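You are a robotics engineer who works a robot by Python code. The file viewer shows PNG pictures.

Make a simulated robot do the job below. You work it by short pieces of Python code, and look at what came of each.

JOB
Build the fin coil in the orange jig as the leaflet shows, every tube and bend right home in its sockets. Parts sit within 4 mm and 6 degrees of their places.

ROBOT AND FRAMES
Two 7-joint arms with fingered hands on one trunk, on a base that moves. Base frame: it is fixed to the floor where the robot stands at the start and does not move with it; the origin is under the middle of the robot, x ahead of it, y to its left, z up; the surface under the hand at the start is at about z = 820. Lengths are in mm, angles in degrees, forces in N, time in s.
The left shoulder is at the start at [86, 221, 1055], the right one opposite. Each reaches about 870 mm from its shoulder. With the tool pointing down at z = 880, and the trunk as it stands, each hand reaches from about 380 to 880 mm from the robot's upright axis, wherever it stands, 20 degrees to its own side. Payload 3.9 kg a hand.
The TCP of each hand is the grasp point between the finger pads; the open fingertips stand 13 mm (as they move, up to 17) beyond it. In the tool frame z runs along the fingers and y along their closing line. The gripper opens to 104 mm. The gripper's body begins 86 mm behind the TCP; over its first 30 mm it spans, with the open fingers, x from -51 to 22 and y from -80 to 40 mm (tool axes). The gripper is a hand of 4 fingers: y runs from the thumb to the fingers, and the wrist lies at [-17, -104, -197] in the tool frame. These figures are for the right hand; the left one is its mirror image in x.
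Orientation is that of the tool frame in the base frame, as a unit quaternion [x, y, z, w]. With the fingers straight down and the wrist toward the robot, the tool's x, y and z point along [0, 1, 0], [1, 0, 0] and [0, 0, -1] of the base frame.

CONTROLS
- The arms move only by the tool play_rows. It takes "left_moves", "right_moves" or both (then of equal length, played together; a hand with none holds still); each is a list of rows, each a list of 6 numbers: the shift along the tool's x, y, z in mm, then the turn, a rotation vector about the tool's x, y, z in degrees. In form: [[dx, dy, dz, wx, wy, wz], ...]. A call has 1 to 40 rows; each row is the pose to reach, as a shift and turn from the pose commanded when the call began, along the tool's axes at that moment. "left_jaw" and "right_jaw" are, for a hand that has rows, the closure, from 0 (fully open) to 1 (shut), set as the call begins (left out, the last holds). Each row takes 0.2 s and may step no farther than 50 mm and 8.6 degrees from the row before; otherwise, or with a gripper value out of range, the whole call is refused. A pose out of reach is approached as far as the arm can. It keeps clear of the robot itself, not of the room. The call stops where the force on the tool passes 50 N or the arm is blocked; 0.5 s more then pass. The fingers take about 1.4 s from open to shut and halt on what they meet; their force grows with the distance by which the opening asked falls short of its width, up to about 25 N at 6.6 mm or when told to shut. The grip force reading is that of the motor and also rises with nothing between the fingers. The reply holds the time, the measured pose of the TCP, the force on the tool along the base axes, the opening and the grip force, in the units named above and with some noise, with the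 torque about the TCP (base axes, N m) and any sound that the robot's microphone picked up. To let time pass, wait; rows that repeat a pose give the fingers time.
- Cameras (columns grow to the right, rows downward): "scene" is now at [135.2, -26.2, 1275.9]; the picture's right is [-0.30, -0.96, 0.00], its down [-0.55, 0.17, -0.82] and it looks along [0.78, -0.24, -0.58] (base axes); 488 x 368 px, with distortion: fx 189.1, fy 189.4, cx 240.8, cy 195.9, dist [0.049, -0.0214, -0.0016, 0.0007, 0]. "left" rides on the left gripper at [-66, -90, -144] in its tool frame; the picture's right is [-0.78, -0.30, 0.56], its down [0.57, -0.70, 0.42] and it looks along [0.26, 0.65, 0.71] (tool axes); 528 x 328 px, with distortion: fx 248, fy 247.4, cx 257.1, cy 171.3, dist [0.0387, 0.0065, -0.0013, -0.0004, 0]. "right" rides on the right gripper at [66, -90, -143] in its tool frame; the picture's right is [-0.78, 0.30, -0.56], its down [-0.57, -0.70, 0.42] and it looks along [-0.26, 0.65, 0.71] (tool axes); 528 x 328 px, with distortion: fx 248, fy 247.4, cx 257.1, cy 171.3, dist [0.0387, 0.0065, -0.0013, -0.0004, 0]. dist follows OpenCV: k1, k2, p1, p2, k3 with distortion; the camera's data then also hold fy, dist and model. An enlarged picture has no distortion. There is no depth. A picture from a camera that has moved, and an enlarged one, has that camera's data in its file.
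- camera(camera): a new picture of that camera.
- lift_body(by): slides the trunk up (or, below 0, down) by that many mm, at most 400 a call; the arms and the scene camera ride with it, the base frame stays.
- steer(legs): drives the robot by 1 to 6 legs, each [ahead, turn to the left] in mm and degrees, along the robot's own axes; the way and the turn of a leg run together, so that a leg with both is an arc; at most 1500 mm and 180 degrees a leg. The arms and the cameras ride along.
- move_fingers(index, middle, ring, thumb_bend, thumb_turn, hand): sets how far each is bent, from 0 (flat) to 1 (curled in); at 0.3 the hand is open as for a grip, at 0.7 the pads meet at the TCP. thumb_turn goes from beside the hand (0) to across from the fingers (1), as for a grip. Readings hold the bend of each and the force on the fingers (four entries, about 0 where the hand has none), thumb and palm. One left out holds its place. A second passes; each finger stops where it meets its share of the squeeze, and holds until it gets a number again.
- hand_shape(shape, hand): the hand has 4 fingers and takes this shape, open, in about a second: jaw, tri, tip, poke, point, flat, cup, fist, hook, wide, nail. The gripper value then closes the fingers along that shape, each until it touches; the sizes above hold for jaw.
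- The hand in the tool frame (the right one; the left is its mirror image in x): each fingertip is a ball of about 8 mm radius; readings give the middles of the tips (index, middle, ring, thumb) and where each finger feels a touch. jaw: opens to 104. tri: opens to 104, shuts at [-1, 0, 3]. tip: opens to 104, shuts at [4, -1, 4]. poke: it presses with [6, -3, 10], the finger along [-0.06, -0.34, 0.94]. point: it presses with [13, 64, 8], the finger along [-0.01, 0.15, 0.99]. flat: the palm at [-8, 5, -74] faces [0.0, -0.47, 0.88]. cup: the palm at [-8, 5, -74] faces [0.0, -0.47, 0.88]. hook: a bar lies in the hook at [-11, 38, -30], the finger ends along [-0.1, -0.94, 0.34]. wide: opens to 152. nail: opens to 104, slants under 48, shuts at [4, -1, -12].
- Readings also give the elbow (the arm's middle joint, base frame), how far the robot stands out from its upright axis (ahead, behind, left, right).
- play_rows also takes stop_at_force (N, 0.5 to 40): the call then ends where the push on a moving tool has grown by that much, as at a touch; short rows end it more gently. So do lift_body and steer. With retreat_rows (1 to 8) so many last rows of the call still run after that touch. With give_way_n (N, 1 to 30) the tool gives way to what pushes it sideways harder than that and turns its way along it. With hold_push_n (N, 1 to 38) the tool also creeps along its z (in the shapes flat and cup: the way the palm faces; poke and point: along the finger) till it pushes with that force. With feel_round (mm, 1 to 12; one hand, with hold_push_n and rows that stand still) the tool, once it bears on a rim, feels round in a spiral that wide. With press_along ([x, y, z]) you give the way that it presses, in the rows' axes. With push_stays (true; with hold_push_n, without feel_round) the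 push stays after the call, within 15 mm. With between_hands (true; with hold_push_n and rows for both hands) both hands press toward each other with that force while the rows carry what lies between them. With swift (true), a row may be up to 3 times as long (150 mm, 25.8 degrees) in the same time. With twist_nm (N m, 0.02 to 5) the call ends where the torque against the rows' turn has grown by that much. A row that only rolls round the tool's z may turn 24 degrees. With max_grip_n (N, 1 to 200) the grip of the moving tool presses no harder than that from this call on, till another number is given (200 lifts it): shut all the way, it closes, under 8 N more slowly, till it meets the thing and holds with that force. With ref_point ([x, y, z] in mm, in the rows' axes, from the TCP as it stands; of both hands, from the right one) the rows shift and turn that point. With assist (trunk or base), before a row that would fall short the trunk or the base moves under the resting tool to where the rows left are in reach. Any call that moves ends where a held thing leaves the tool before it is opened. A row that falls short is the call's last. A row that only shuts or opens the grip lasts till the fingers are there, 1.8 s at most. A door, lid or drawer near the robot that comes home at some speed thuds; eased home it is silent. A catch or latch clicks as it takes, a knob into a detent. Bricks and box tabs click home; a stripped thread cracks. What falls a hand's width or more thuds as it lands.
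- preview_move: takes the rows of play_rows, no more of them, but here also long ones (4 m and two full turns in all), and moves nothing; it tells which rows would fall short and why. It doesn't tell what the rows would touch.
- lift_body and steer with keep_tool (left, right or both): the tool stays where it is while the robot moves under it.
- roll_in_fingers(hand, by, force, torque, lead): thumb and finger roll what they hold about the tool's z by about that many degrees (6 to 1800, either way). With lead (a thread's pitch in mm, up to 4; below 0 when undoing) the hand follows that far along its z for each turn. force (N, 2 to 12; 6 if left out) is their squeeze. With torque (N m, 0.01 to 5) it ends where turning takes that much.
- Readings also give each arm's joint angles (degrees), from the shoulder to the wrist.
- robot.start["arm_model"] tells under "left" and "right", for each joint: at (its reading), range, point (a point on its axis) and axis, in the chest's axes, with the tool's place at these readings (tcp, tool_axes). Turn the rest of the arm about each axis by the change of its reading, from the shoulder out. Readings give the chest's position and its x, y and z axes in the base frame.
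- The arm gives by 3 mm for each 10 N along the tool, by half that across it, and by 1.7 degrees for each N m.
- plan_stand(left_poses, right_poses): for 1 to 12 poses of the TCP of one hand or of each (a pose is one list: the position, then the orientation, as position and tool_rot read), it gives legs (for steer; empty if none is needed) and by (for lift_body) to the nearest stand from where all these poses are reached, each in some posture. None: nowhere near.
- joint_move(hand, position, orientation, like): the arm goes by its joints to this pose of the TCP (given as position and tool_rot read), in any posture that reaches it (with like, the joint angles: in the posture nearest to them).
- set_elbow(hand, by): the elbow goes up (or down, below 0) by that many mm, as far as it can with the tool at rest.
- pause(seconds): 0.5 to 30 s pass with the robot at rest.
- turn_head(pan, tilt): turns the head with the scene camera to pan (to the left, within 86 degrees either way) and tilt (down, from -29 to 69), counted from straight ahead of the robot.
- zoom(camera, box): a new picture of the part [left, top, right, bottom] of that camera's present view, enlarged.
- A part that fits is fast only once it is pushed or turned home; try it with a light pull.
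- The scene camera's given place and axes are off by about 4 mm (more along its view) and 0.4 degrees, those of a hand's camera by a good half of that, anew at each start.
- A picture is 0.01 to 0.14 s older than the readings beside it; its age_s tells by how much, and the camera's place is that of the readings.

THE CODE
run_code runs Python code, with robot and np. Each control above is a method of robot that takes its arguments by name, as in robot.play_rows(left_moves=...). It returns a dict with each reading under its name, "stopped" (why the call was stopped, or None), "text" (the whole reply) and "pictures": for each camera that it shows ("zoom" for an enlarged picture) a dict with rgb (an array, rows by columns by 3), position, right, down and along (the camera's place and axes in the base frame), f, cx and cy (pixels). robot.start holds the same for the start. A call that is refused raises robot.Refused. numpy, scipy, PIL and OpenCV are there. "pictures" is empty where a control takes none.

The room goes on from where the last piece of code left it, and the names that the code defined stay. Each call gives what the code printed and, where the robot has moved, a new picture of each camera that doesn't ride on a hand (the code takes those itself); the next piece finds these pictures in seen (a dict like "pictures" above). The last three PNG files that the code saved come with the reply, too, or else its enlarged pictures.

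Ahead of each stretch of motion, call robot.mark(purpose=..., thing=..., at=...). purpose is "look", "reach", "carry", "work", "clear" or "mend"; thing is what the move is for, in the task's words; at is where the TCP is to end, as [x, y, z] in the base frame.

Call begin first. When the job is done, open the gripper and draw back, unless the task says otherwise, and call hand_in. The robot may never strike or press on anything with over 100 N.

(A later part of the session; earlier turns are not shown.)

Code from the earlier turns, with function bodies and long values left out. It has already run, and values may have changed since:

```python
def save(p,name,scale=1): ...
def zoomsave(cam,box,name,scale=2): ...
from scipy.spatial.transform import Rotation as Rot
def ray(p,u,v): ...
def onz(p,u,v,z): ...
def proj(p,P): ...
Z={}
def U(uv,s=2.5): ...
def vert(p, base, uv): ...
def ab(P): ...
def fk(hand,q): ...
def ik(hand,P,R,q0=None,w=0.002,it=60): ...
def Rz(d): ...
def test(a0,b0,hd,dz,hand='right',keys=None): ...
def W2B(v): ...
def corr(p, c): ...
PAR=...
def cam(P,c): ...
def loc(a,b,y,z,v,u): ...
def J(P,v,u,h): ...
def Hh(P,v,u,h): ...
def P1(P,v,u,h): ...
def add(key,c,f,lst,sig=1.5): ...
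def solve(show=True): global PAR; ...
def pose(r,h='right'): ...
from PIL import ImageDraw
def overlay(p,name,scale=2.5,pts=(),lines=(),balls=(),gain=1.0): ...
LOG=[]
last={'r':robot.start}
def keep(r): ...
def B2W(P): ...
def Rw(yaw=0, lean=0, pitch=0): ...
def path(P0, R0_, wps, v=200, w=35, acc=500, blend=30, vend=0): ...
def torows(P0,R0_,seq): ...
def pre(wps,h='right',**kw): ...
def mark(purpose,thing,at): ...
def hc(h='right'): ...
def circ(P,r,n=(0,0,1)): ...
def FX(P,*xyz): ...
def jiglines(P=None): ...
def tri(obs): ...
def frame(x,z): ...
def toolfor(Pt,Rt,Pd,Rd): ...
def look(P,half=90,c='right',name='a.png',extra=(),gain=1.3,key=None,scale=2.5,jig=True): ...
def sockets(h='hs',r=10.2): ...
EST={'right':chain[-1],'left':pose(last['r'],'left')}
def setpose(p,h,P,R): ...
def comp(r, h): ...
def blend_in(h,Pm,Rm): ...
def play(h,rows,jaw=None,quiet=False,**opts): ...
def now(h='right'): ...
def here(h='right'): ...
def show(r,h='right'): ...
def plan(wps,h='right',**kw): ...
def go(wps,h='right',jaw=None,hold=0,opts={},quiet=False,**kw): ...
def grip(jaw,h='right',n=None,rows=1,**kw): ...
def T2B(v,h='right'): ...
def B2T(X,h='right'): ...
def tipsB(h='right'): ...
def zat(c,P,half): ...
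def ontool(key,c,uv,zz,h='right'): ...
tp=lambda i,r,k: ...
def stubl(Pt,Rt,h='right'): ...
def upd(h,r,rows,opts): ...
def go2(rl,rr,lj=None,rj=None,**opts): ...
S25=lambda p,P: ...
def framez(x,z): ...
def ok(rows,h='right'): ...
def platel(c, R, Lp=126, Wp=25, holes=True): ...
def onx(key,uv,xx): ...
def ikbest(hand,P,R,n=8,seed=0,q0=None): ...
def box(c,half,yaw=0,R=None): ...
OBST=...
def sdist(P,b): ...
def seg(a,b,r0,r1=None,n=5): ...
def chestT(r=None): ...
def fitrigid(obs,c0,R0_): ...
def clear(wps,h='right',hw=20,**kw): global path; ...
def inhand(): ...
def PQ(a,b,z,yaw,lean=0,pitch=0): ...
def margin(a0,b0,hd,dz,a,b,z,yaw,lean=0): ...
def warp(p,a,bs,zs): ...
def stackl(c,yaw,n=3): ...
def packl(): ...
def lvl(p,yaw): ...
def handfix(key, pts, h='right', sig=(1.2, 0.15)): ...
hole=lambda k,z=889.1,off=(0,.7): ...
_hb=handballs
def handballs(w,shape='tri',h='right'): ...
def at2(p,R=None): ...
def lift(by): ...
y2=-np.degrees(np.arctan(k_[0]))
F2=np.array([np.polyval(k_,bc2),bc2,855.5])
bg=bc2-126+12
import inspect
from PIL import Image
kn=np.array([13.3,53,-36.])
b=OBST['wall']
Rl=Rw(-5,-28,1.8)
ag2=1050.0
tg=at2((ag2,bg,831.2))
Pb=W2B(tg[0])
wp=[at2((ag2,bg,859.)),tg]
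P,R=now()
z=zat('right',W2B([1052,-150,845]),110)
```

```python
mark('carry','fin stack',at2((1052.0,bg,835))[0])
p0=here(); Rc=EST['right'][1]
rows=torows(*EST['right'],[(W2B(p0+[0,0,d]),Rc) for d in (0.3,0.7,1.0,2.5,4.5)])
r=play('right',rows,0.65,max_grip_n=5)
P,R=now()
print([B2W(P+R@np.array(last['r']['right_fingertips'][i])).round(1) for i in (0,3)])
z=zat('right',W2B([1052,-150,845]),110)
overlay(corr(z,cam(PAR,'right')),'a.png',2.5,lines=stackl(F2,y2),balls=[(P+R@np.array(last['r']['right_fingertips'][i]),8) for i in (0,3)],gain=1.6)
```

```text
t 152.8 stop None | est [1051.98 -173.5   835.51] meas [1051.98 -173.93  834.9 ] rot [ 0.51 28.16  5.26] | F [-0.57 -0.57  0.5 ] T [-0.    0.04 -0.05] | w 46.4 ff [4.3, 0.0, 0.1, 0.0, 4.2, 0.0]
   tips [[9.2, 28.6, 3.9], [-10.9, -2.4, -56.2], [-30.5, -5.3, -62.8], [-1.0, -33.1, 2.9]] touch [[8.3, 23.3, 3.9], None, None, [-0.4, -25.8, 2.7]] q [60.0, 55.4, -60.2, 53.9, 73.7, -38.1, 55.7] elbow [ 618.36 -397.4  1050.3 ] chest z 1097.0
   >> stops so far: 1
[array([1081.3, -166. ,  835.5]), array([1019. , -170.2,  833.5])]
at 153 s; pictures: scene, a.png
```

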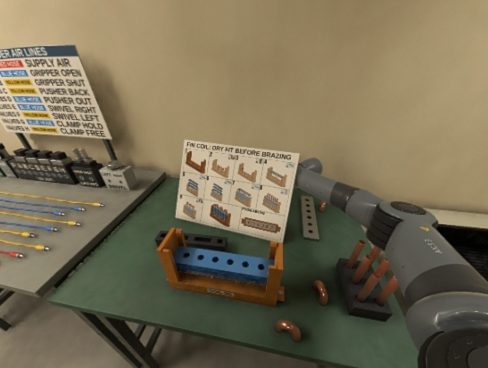

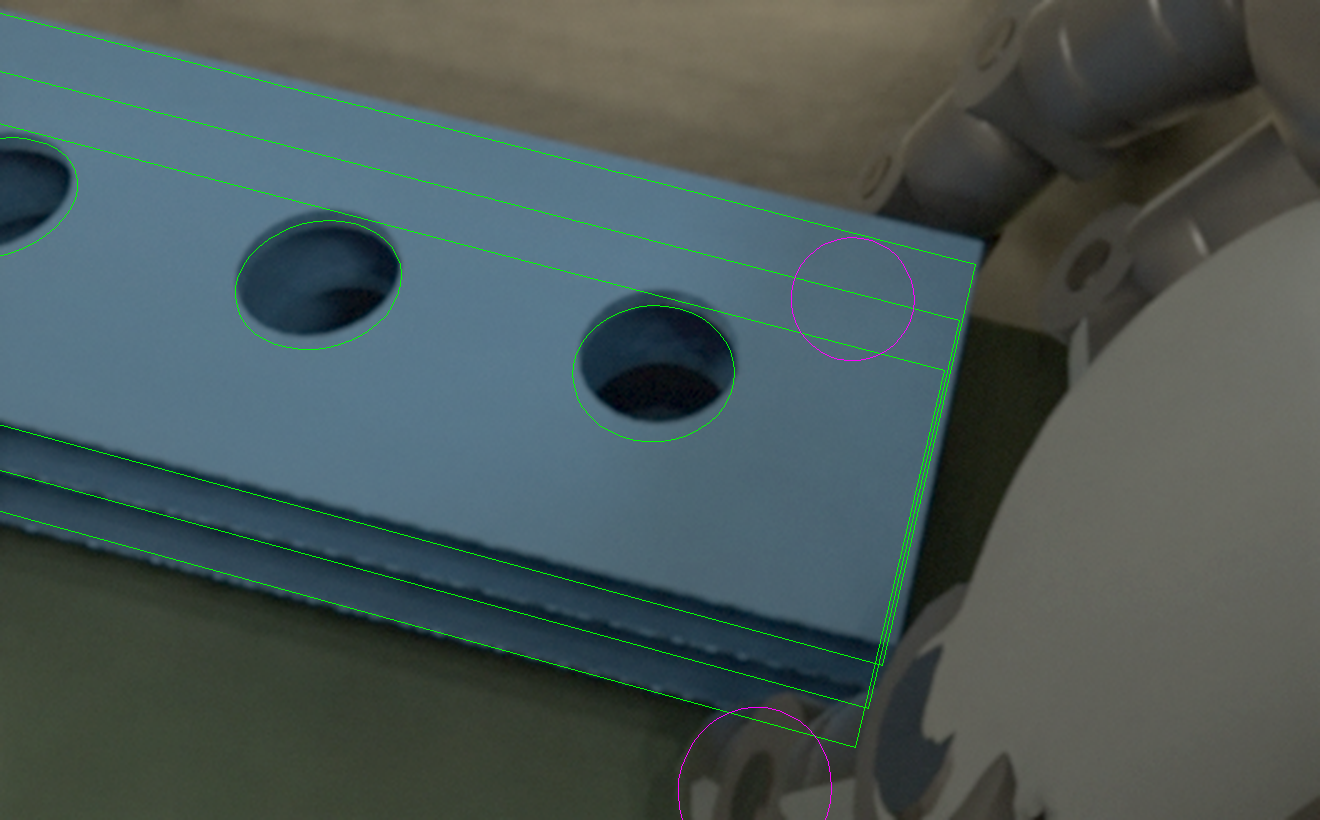

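```python
r_=last['r']; print(r_['left_shape'],r_['left_width'],r_['left_fingertips'],r_['left_bend'],r_['right_bend'])
P,R=EST['left']
z=zat('left',P+R@np.array([0,30,-30.]),80)
Pb,rb,nm=handballs(np.mean([r_['left_fingertips'][0][1],r_['left_fingertips'][1][1]]),'tri','left')
overlay(corr(z,cam(PAR,'left')) if 'left' in str(inspect.getsource(cam)) else z,'a.png',2.5,balls=[(P+R@p,r) for p,r,n in zip(Pb,rb,nm) if n in('index',)],gain=1.5)
# contact sheet of the earlier scene zooms
ks=[k for k in Z if k.startswith('s') and k[1:].isdigit()]
W=Image.new('RGB',(6*300,4*226))
for i,k in enumerate(ks[:24]):
    im=Image.fromarray(Z[k]['rgb']).resize((300,226)); ImageDraw.Draw(im).text((3,3),k,fill=(255,255,0)); W.paste(im,((i%6)*300,(i//6)*226))
W.save('b.png')
print([(r_['t'],np.round(B2W(r_.get('right_mean force',r_['right_contact_force'])),1).tolist()) for r_ in LOG if 115<r_['t']<140])
```

```text
tri 28.5 [[-9.8, 22.4, 3.7], [10.2, 22.0, 4.0], [29.7, -7.9, -54.4], [-0.1, -23.3, 3.3]] [0.59, 0.59, 0.95, 0.59, 1.0] [0.54, 1.0, 1.0, 0.51, 1.0]
[(117.1, [0.2, -0.1, 0.9]), (119.0, [-0.3, -0.3, 0.4]), (120.9, [0.1, -0.1, 0.6]), (123.0, [-0.0, 0.3, -0.7]), (129.0, [0.0, 0.7, -1.6]), (133.3, [0.9, 0.4, 0.6]), (134.8, [0.0, -0.2, 0.4]), (138.0, [0.2, 0.5, -0.2]), (139.6, [-0.4, -0.6, -0.1])]
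at 153 s; pictures: a.png, b.png
```

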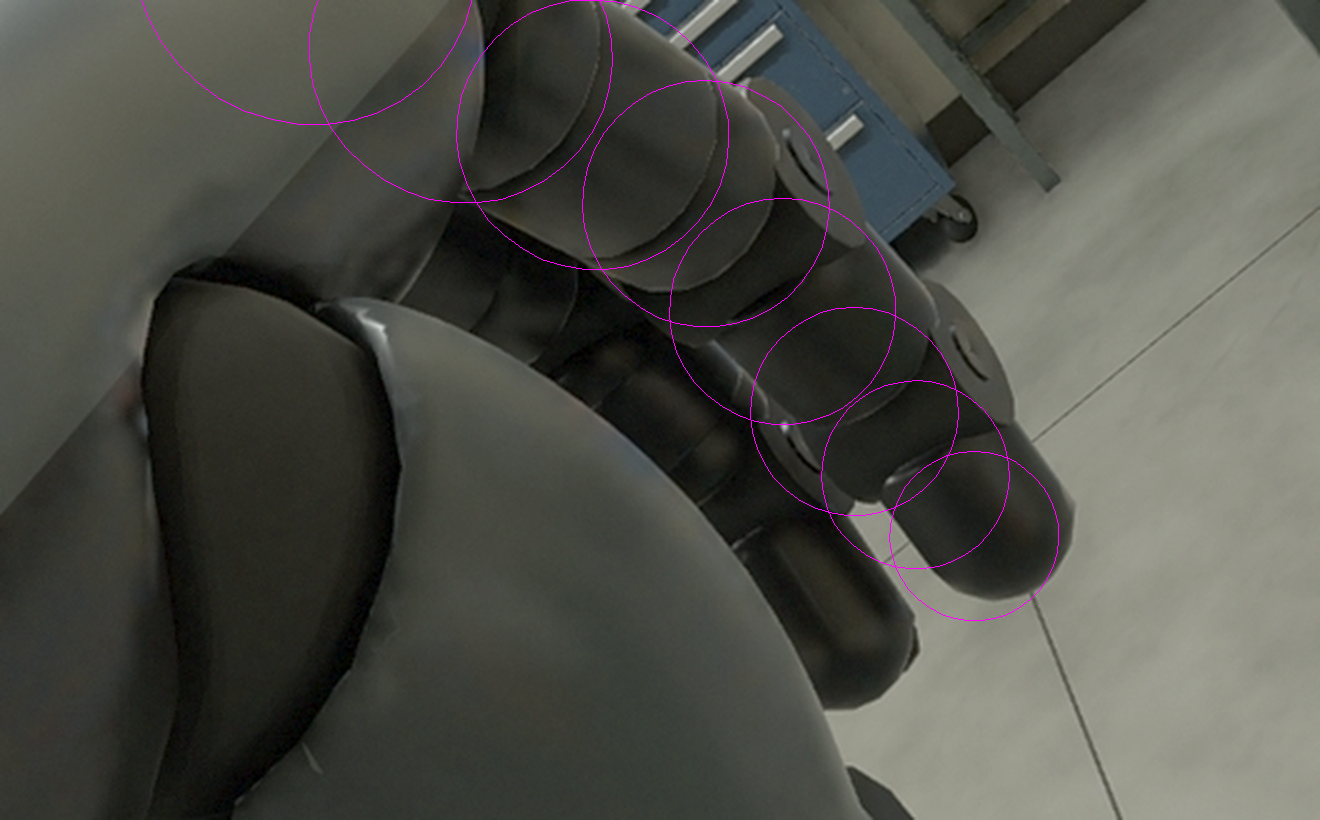

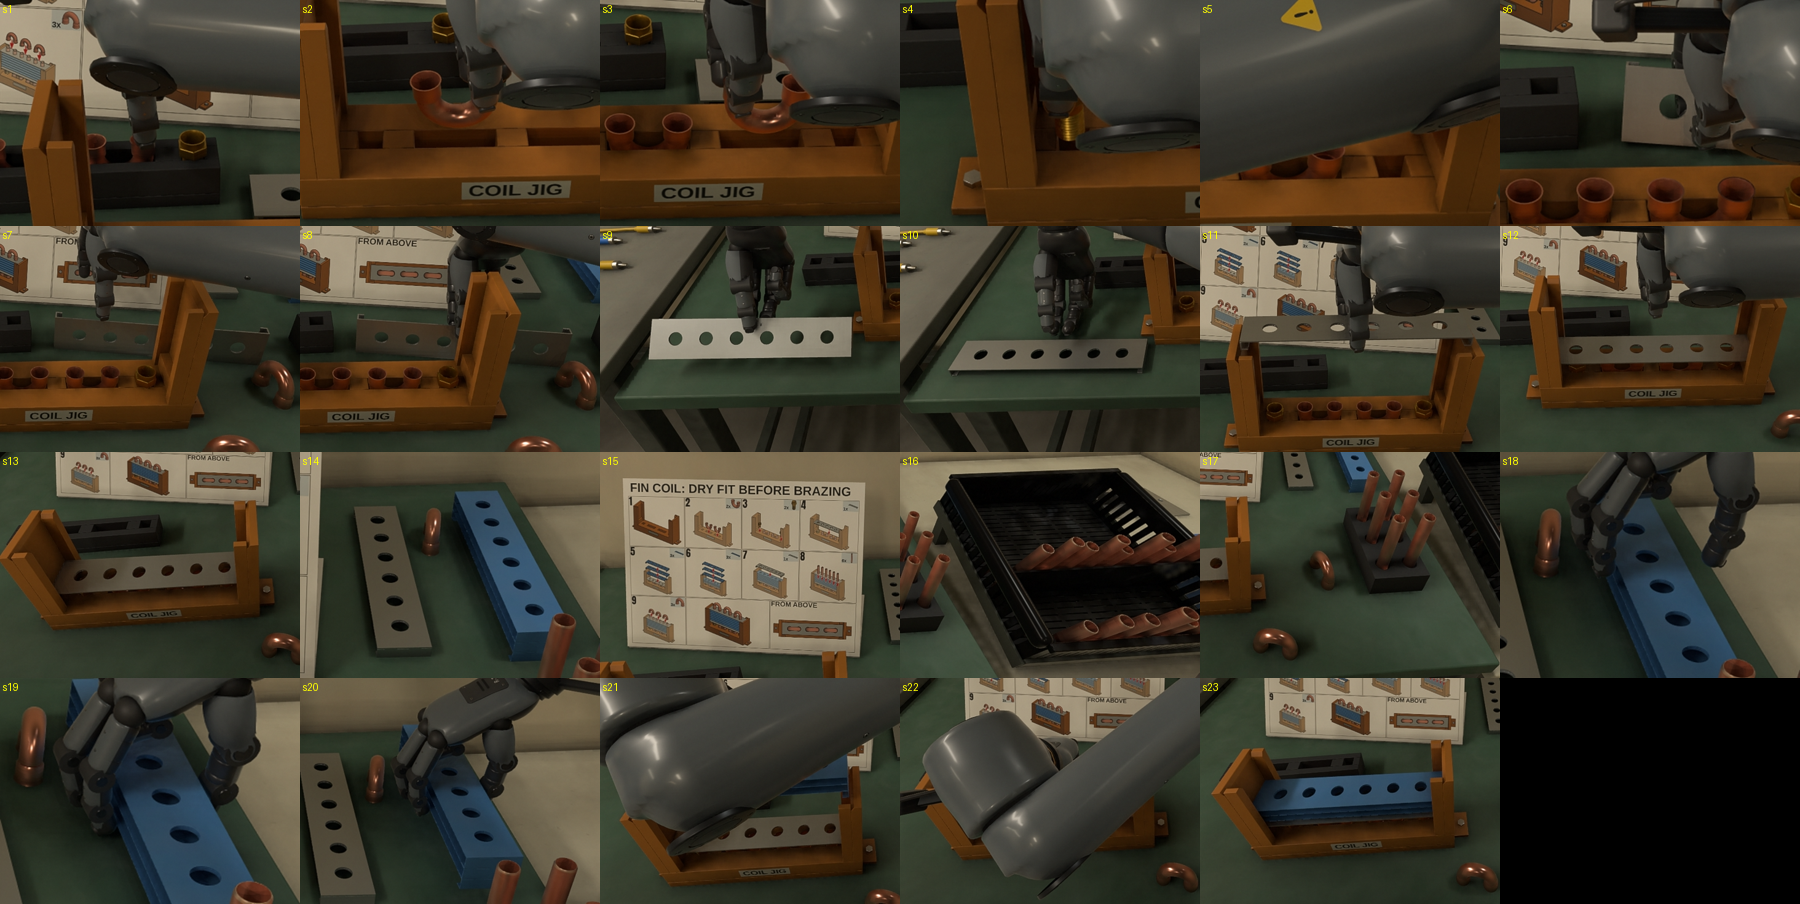

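```python
for k,t,nmf in (('s18',117.1,'a.png'),('s19',119.0,'b.png')):
    r_=[x for x in LOG if x['t']==t][0]; P,R=pose(r_,'right'); tp=np.array(r_['right_fingertips']); print(k,B2W(P),tp.tolist())
    L=[]
    for y in (50,55,60,65,70): L.append([P+R@np.array([-11,y,zz]) for zz in (-60,-20)])
    for zz in (-50,-40,-30): L.append([P+R@np.array([-11,y,zz]) for y in (50,70)])
    overlay(corr(Z[k],cam(PAR,'scene')),nmf,2.5,lines=L,balls=[(P+R@tp[i],8) for i in (0,1,3)],gain=1.8)
```

```text
s18 [ 886.1  -418.74  870.3 ] [[9.9, 40.0, 4.0], [-11.1, 40.2, 4.2], [-29.6, -6.8, -54.2], [0.1, -40.7, 2.6]]
s19 [ 884.88 -419.6   833.4 ] [[9.9, 40.0, 4.0], [-11.1, 40.2, 4.2], [-29.6, -6.8, -54.2], [0.1, -40.7, 2.6]]
at 153 s; pictures: a.png, b.png
```

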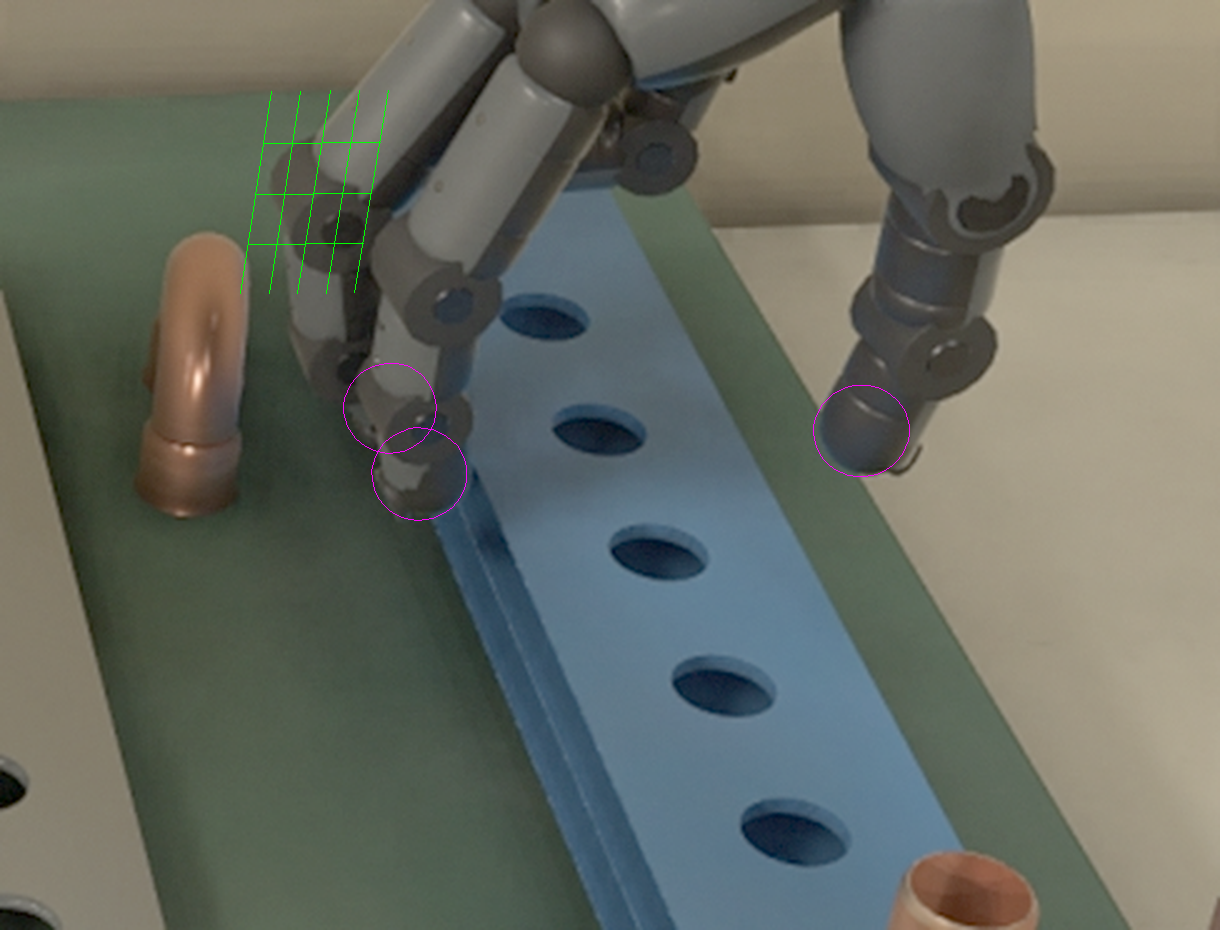

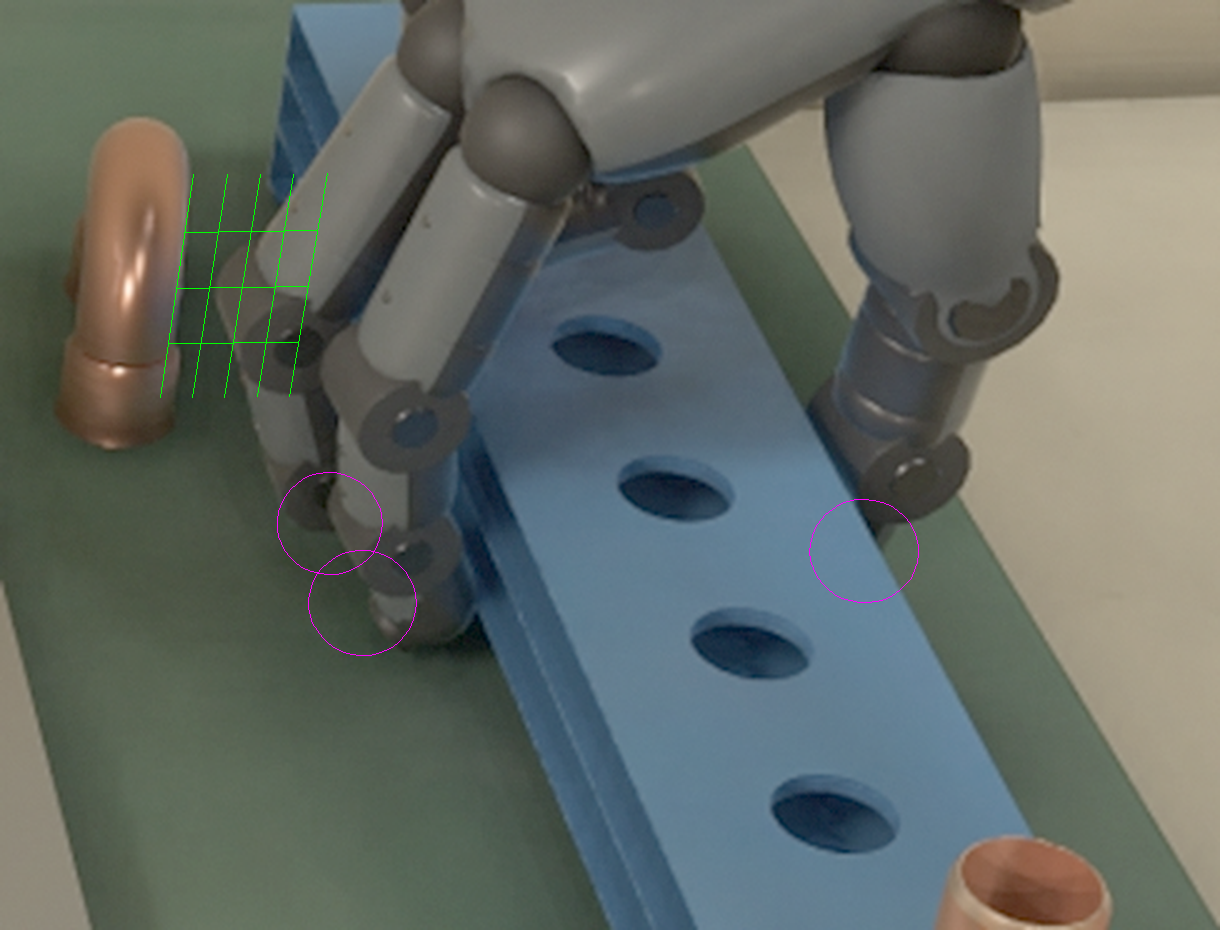

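```python
_hb0=_hb
def _hb(w,shape='tri',h='right'):
    P,r,nm=_hb0(w,shape,h)
    if shape in('tri','jaw'):
        k=[i for i,n in enumerate(nm) if n!='middle']; yk=0.385*w+43
        B=seg((-11,w,4),(-11,.72*w+19,-12),8,9,3)+seg((-11,.72*w+19,-12),(-11,yk,-40),9,9,3)+seg((-11,yk,-40),(-11,34,-82),9,11,4)
        Pm=np.array([b[0] for b in B])*([-1,1,1] if h=='left' else [1,1,1])
        P=np.vstack([P[k],Pm]); r=np.r_[r[k],[b[1] for b in B]]; nm=[nm[i] for i in k]+['middle']*len(B)
    return P,r,nm
def handballs(w,shape='tri',h='right'):
    if shape!='tip': return _hb(w,shape,h)
    P,r,nm=_hb0(w,'tri',h)
    k=[i for i,n in enumerate(nm) if n!='middle']; B=seg((-12,-2.5,-44),(-12,14,-31),8,10,3)+seg((-12,14,-31),(-11,34,-38),10,10.5,3)+seg((-11,34,-38),(-11,30,-80),11,11,3)
    return np.vstack([P[k],[b[0] for b in B]]),np.r_[r[k],[b[1] for b in B]],[nm[i] for i in k]+['middle']*len(B)
p0=here(); Rc=EST['right'][1]; print(p0,B2W(EST['right'][0]+Rc@np.array([13.3,49.8,-36])))
wpd=[(p0+[1.2,-55,12],Rc),(p0+[1.4,-185,12],Rc),(p0+[1.4,-209,4],Rc)]
clear(wpd,hw=31,shape='tip',lim=12,skip=('stack2',),v=110,acc=150,blend=[40,15])
```

```text
[1051.98 -173.5   835.51] [1102.28 -183.09  871.99]
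14 rows; near: {('table', 'thumb'): (5.7, 0), ('table', 'index'): (7.2, 0), ('wall', 'index'): (-0.9, 11), ('wall', 'middle'): (8.8, 13), ('plate2', 'thumb'): (5.5, 8)} | end q [ 52.  67. -47.  43.  99. -44.  18.]
at 153 s; pictures: scene
```

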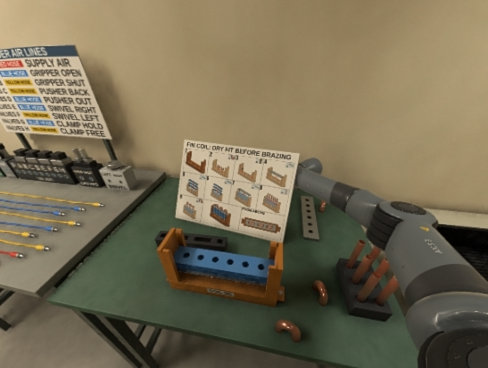

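```python
mark('carry','fin stack',wpd[-1][0])
r=go(wpd,v=110,acc=150,blend=[40,15])
P,R=now()
print([B2W(P+R@np.array(last['r']['right_fingertips'][i])).round(1) for i in (0,3)])
F2n=F2+[1.0,-209,4]
pl2=platel(W2B([898.7,-300.3,832.2]),Rw(87.8))
z=zat('right',W2B([1030,-310,845]),130); Z['d1']=z
overlay(corr(z,cam(PAR,'right')),'a.png',2.5,lines=stackl(F2n,y2)+pl2,gain=1.6)
p=robot.camera(camera='right')['pictures']['right']
Image.fromarray(p['rgb']).resize((1056,656),Image.LANCZOS).save('b.png')
```

```text
t 156.1 stop None | est [1053.62 -382.61  839.17] meas [1053.76 -382.89  838.8 ] rot [ 0.52 28.2   5.22] | F [-0.63 -0.7  -0.1 ] T [0.01 0.   0.  ] | w 36.6 ff [1.5, 0.0, 0.0, 0.1, 1.4, 0.0]
   tips [[8.5, 24.2, 3.6], [-10.7, -3.0, -49.6], [-29.6, -7.3, -57.3], [0.3, -29.1, 3.2]] touch [[9.0, 24.6, -8.8], None, None, [1.6, -23.2, -5.8]] q [51.4, 66.6, -46.3, 42.7, 98.5, -43.9, 18.1] elbow [ 597.68 -462.97 1057.5 ] chest z 1097.2
   >> stops so far: 1
[array([1078.5, -375.5,  839.3]), array([1024.7, -378.4,  837.4])]
at 156 s; pictures: scene, a.png, b.png
```

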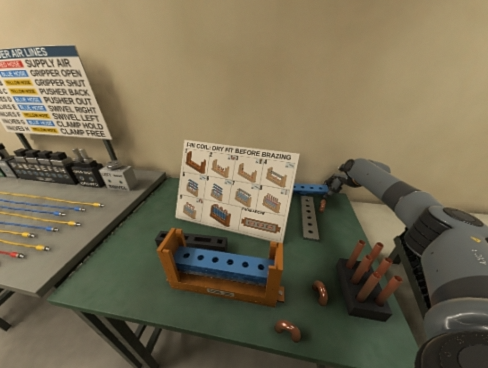

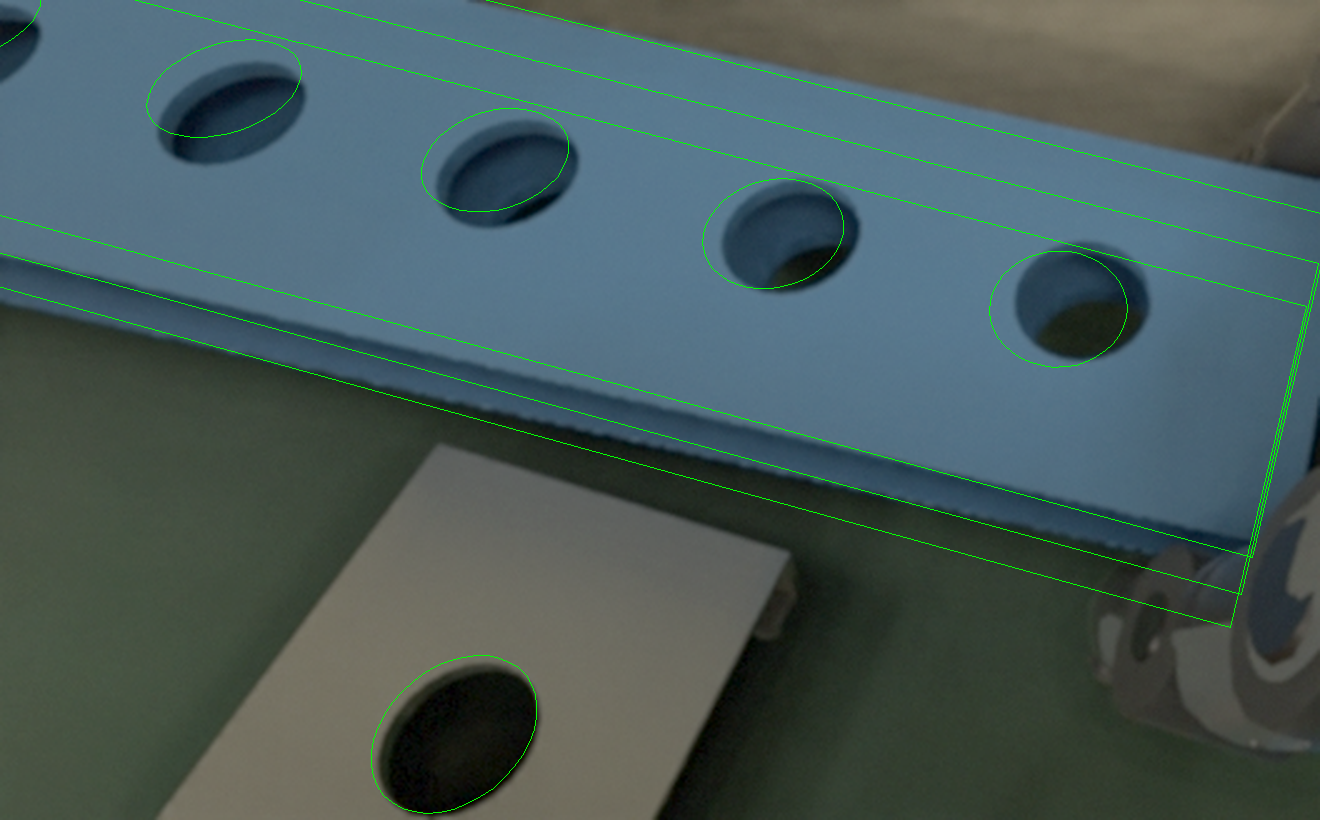

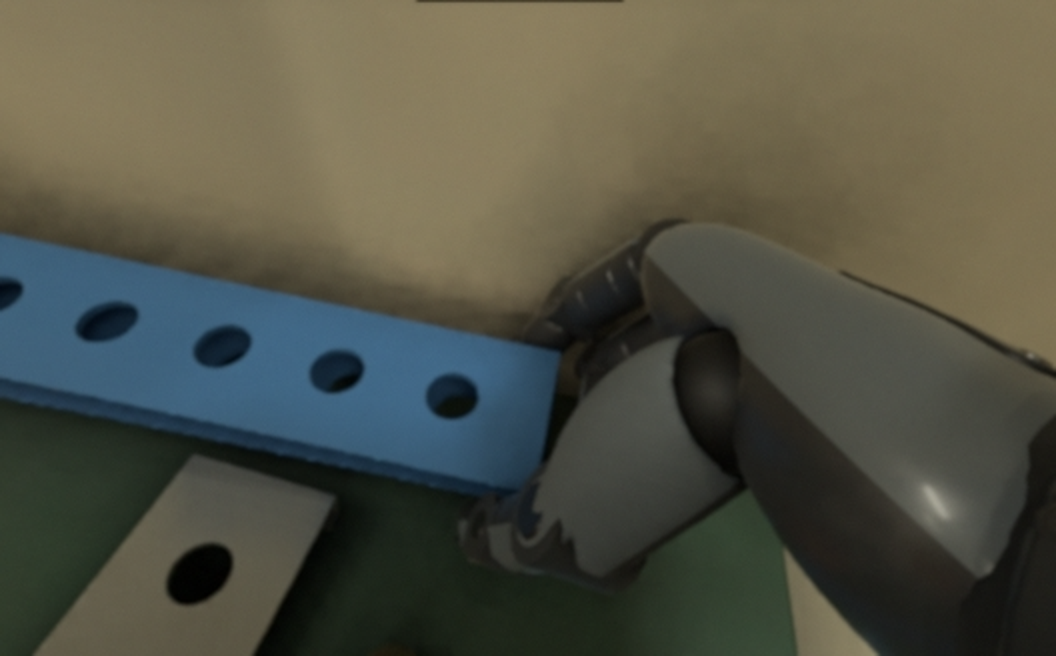

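```python
z=zat('scene',W2B([1050,-300,840]),130); Z['d2']=z
overlay(corr(z,cam(PAR,'scene')),'a.png',2.5,gain=1.6)
z=robot.zoom(camera='right',box=[0,90,150,230])['pictures']['zoom']; z=setpose(z,'right',*now()); Z['d3']=z
overlay(corr(z,cam(PAR,'right')),'b.png',2.5,gain=1.9)
z=robot.zoom(camera='right',box=[170,150,330,300])['pictures']['zoom']; z=setpose(z,'right',*now()); Z['d4']=z
overlay(corr(z,cam(PAR,'right')),'c.png',2.5,gain=1.9)
print(last['r']['text'])
```

```text
t: 156.1
left_position: [343.2, 406.6, 1175.4]
left_tool_rot: [0.203, 0.955, 0.211, 0.044]
left_contact_force: [-0.7, 0.5, -0.1]
left_ft_torque: [-0.02, -0.01, -0.02]
left_width: 28.5
left_finger_force: 0.0
left_shape: tri
left_bend: [0.59, 0.59, 0.95, 0.59, 1.0]
left_finger forces: [0.0, 0.0, 0.0, 0.0, 0.1, 0.1]
left_fingertips: [[-9.8, 22.4, 3.7], [10.2, 22.0, 4.0], [29.7, -7.9, -54.4], [-0.1, -23.3, 3.3]]
left_joint angles: [-30.3, 74.9, 67.4, 134.4, 46.3, -102.1, 57.1]
left_elbow: [6.1, 280.6, 1065.5]
right_position: [910.3, -654.5, 838.8]
right_tool_rot: [0.799, 0.549, 0.191, -0.151]
right_contact_force: [-0.8, -0.5, -0.1]
right_ft_torque: [0.01, 0.0, 0.0]
right_width: 36.6
right_finger_force: 0.7
right_shape: tip
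right_bend: [0.57, 0.96, 0.98, 0.55, 1.0]
right_finger forces: [1.5, 0.0, 0.0, 0.1, 1.4, 0.0]
right_fingertips: [[8.5, 24.2, 3.6], [-10.7, -3.0, -49.6], [-29.6, -7.3, -57.3], [0.3, -29.1, 3.2]]
right_touch: [[9.0, 24.6, -8.8], -, -, [1.6, -23.2, -5.8]]
right_joint angles: [51.4, 66.6, -46.3, 42.7, 98.5, -43.9, 18.1]
right_elbow: [449.6, -607.8, 1057.5]
right joints allow a turn about the tool's z of: [40.0, -10.0]
trunk travel left (down, up): [-550.0, 390.0]
robot x, y, heading: [111.0, -214.7, 11.8]
stands out: [745.0, 243.0, 609.0, 680.0]
chest position: [106.3, -216.0, 1097.2]
chest axes: [[0.9796, 0.2009, -0.0002], [-0.2009, 0.9796, 0.0001], [0.0002, 0.0, 1.0]]
head pan, tilt: [-17.2, 35.3]
stops so far: 1
at 156 s; pictures: a.png, b.png, c.png
```

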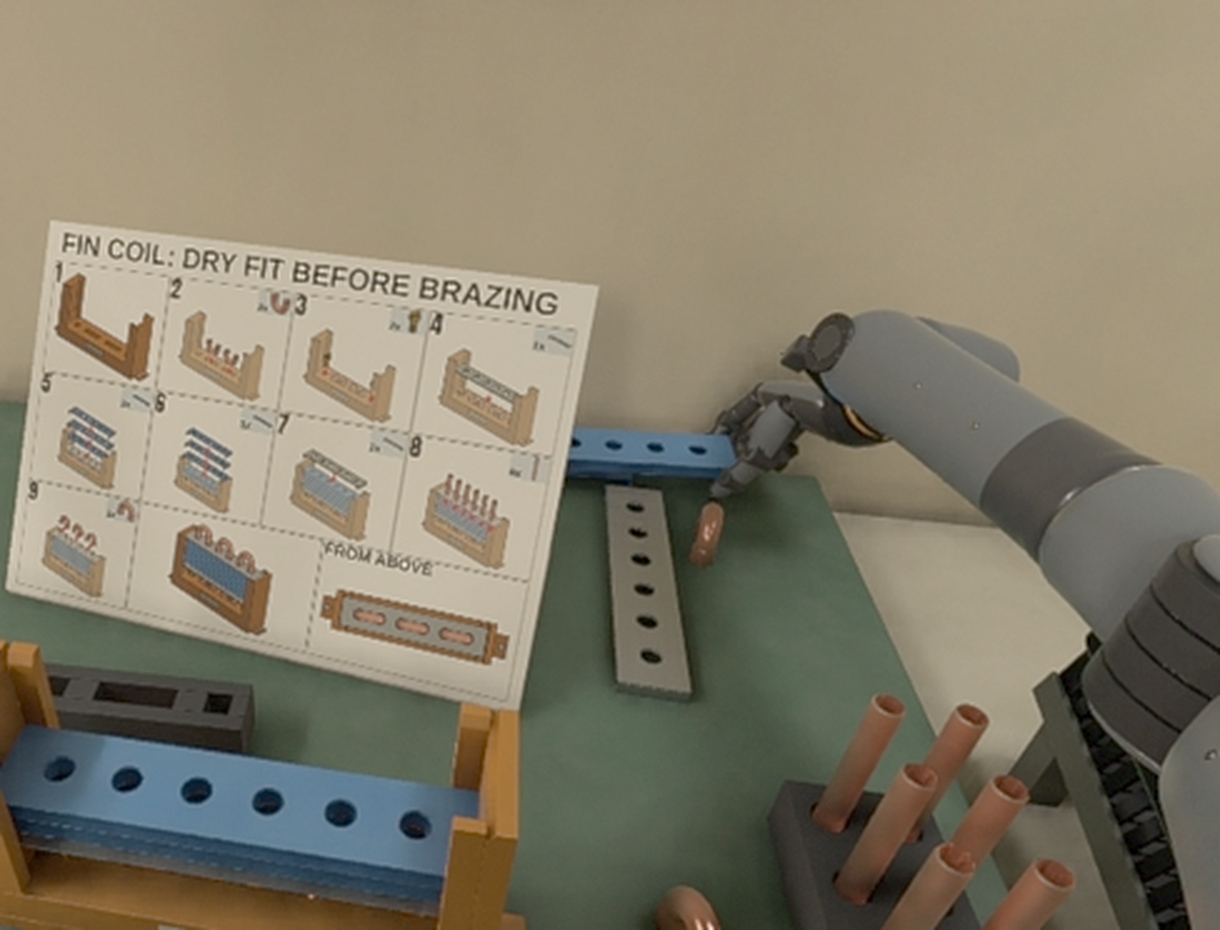

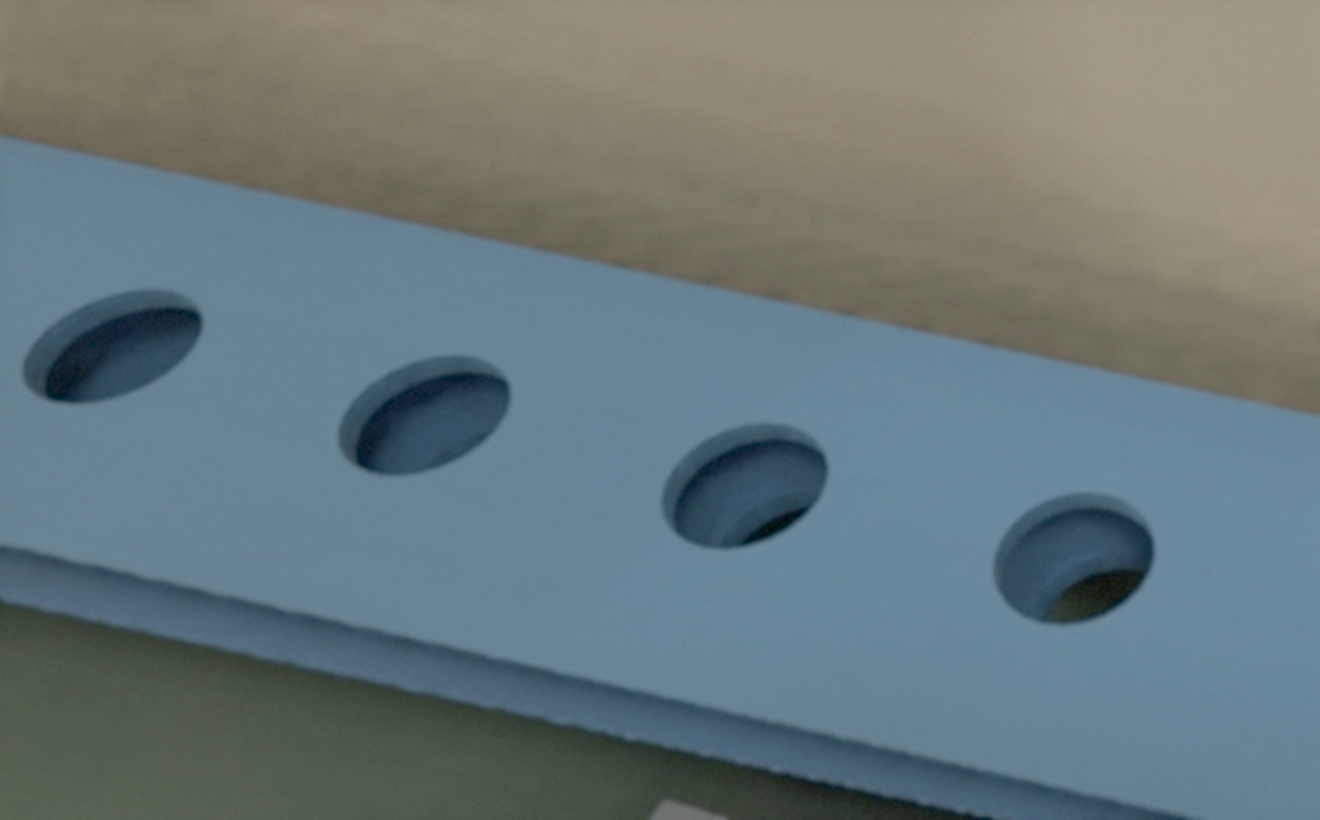

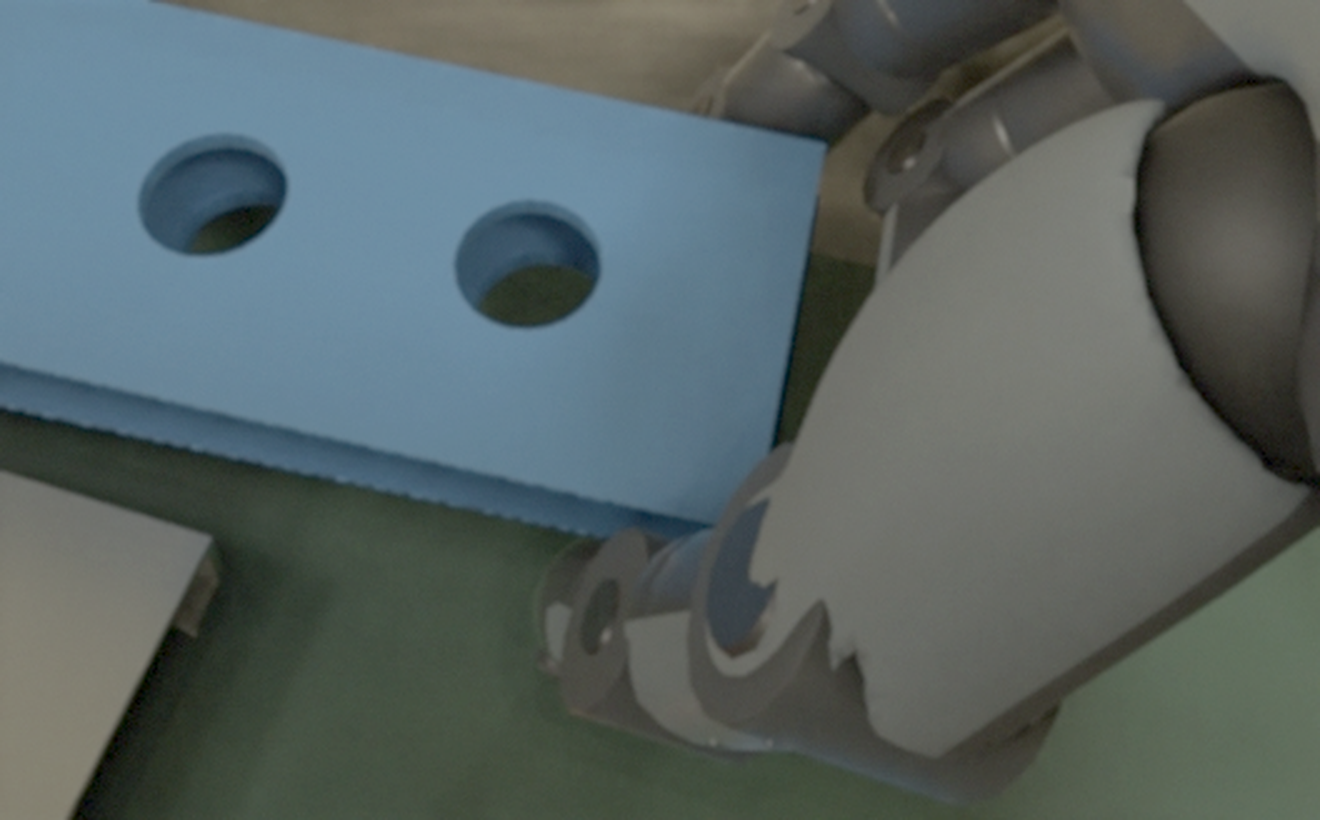

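```python
z=zat('scene',W2B([1040,-315,840]),60); Z['d5']=z
print(z['f'])
overlay(corr(z,cam(PAR,'scene')),'a.png',2.5,gain=1.8)
```

```text
784.4
at 156 s; pictures: a.png
```

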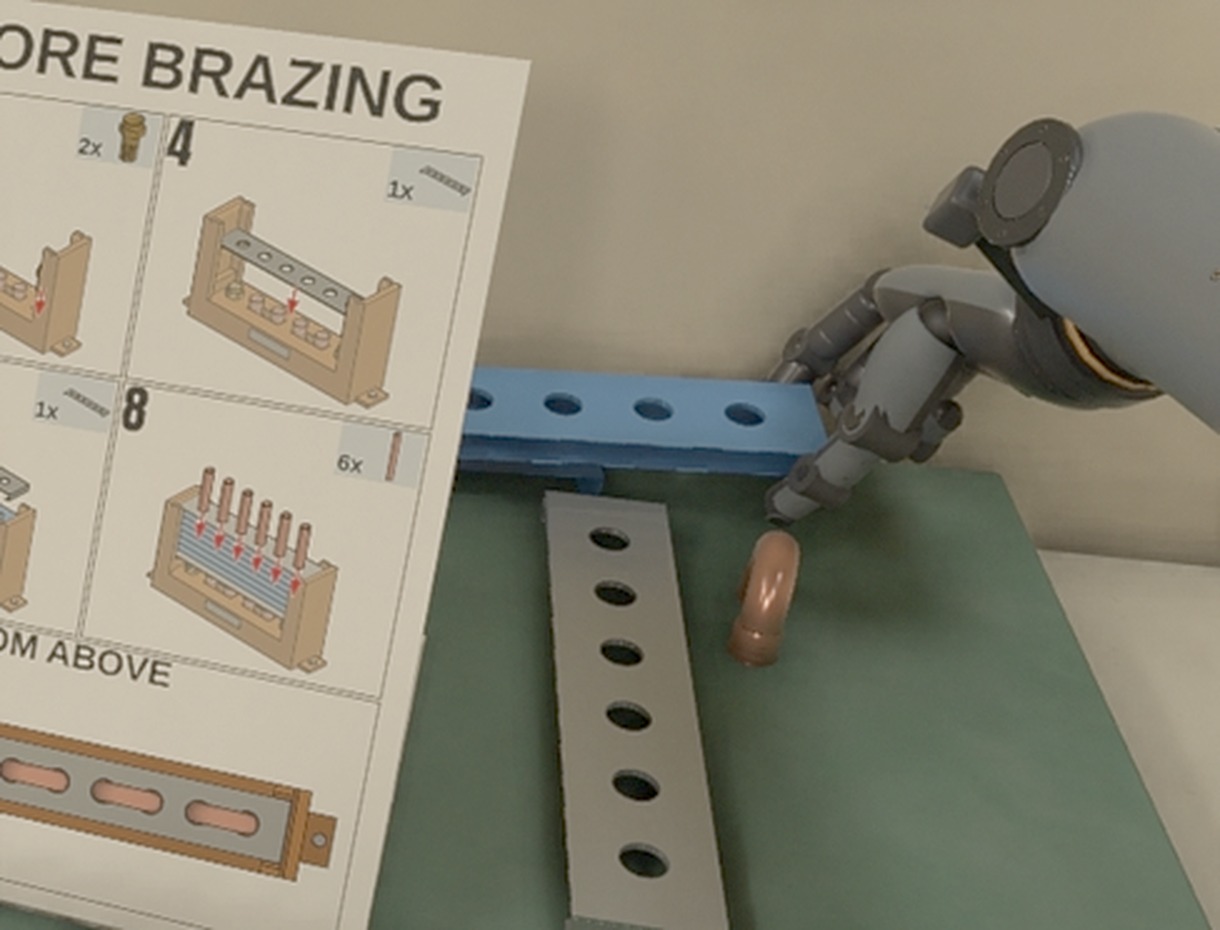

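```python
c5=corr(Z['d5'],cam(PAR,'scene'))
for nm_,uv,zz in (('low fin foot bottom',(603,494),820.7),('low fin near right top',(603,474),832.3),('plate far left',(545,491),832.2),('plate far right',(665,503),832.2),('bend3 near socket bottom',(753,655),820.7),('table back right',(1000,476),820.7)):
    print(nm_,B2W(onz(c5,*U(uv),zz)).round(1))
c1=corr(Z['d1'],cam(PAR,'right'))
for nm_,uv,zz in (('plate far left',(440,443),832.2),('plate far right',(792,552),832.2),('plate hole',(457,738),832.2)):
    print(nm_,B2W(onz(c1,*U(uv),zz)).round(1))
obs=[('d1','right',(1082,300),(-95,0,0)),('d1','right',(791,236),(-57,0,0)),('d1','right',(508,173),(-19,0,0)),('d1','right',(231,112),(19,0,0)),
('d3','right',(1074,558),(-57,0,0)),('d3','right',(745,486),(-19,0,0)),('d3','right',(424,414),(19,0,0)),('d3','right',(113,346),(57,0,0)),
('d4','right',(825,144),(-126,25,0)),('d4','right',(528,263),(-95,0,0)),
('d5','scene',(744,414),(-95,0,0)),('d5','scene',(653,409),(-57,0,0)),('d5','scene',(562,404),(-19,0,0)),('d5','scene',(808,384),(-126,25,0))]
ca,Ra=fitrigid(obs,W2B(F2n),Rw(0))
print(B2W(ca),Rot.from_matrix(Rw(0).T@Ra).as_rotvec(degrees=True))
for x in (-126,126):
    for y in (-25,25): print(x,y,B2W(ca+Ra@np.array([x,y,0])).round(1))
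P,R=now()
print([B2W(P+R@np.array(t)).round(1) for t in last['r']['right_touch'] if t is not None])
```

```text
low fin foot bottom [1045.5 -308.7  820.7]
low fin near right top [1043.9 -306.4  832.3]
plate far left [1026.2 -280.2  832.2]
plate far right [1026.  -330.6  832.2]
bend3 near socket bottom [ 940.9 -356.7  820.7]
table back right [1091.4 -486.3  820.7]
plate far left [1025.  -281.3  832.2]
plate far right [1023.3 -331.2  832.2]
plate hole [ 993.  -304.5  832.2]
rms px 1.4985010052287873
[1050.33 -265.79  859.76] [-4.61 -1.81 -1.28]
-126 -25 [1028.1 -392.3  861.8]
-126 25 [1077.9 -391.1  865.8]
126 -25 [1022.8 -140.5  853.7]
126 25 [1072.6 -139.3  857.7]
[array([1078.8, -381. ,  850.4]), array([1030.6, -382. ,  845.7])]
at 156 s; pictures: none, as the robot has not moved
```

```python
P,R=EST['right']; G3=np.array([5.3,0.7,-7.3]); g0=B2W(P+R@G3); print(g0)
def at3(p,R): return (np.array(p,float)-B2W(R@G3),R)
R1=Rw(-8,-28,5.0); R2=Rw(-10,-28,4.0)
wpd=[at3(g0+[-10,-22,-1],R1),at3(g0+[-31,-78.5,-3],R2)]
Pb=W2B(wpd[-1][0]); print([B2W(Pb+R2@np.array(last['r']['right_fingertips'][i])).round(1) for i in (0,3)])
OBST.pop('stack2',None)
if clear(wpd,hw=27,shape='tip',lim=14,v=60,acc=100,blend=10):
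    mark('mend','two upper fins',wpd[-1][0])
    r=go(wpd,v=60,acc=100,blend=10)
    P,R=now()
    print([B2W(P+R@np.array(last['r']['right_fingertips'][i])).round(1) for i in (0,3)])
    z=zat('scene',W2B([1040,-370,840]),60); Z['d6']=z
    overlay(corr(z,cam(PAR,'scene')),'a.png',2.5,gain=1.8)
    z=robot.zoom(camera='right',box=[0,90,300,300])['pictures']['zoom']; z=setpose(z,'right',*now()); Z['d7']=z
    overlay(corr(z,cam(PAR,'right')),'b.png',2.5,gain=1.8)
```

```text
[1054.7  -381.46  848.08]
[array([1047.6, -456.1,  835.3]), array([ 993.7, -454.2,  835.6])]
11 rows; near: {('table', 'thumb'): (6.8, 10), ('table', 'index'): (6.4, 10), ('wall', 'index'): (1.3, 0), ('wall', 'palm'): (13.0, 0), ('wall', 'middle'): (9.2, 0), ('crate', 'forearm'): (12.5, 10)} | end q [ 42.  77. -44.  51. 104. -43.  21.]
t 158.6 stop None | est [1021.71 -461.15  836.31] meas [1021.51 -462.33  836.4 ] rot [ 1.59 28.21 10.77] | F [-0.59  0.25  0.  ] T [ 0.01 -0.01 -0.02] | w 35.1 ff [1.1, 0.1, 0.1, 0.0, 1.1, 0.0]
   tips [[9.5, 24.2, 5.1], [-11.3, -3.4, -47.8], [-29.5, -7.2, -55.0], [0.3, -29.1, 3.2]] touch [[9.4, 23.8, -9.2], None, None, [1.3, -25.1, -6.2]] q [41.3, 76.5, -43.1, 50.9, 102.7, -43.8, 21.3] elbow [ 565.76 -509.69 1069.8 ] chest z 1097.2
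   >> stops so far: 1
[array([1047.3, -454.7,  834.5]), array([ 993.2, -454.4,  835.7])]
at 159 s; pictures: scene, a.png, b.png
```

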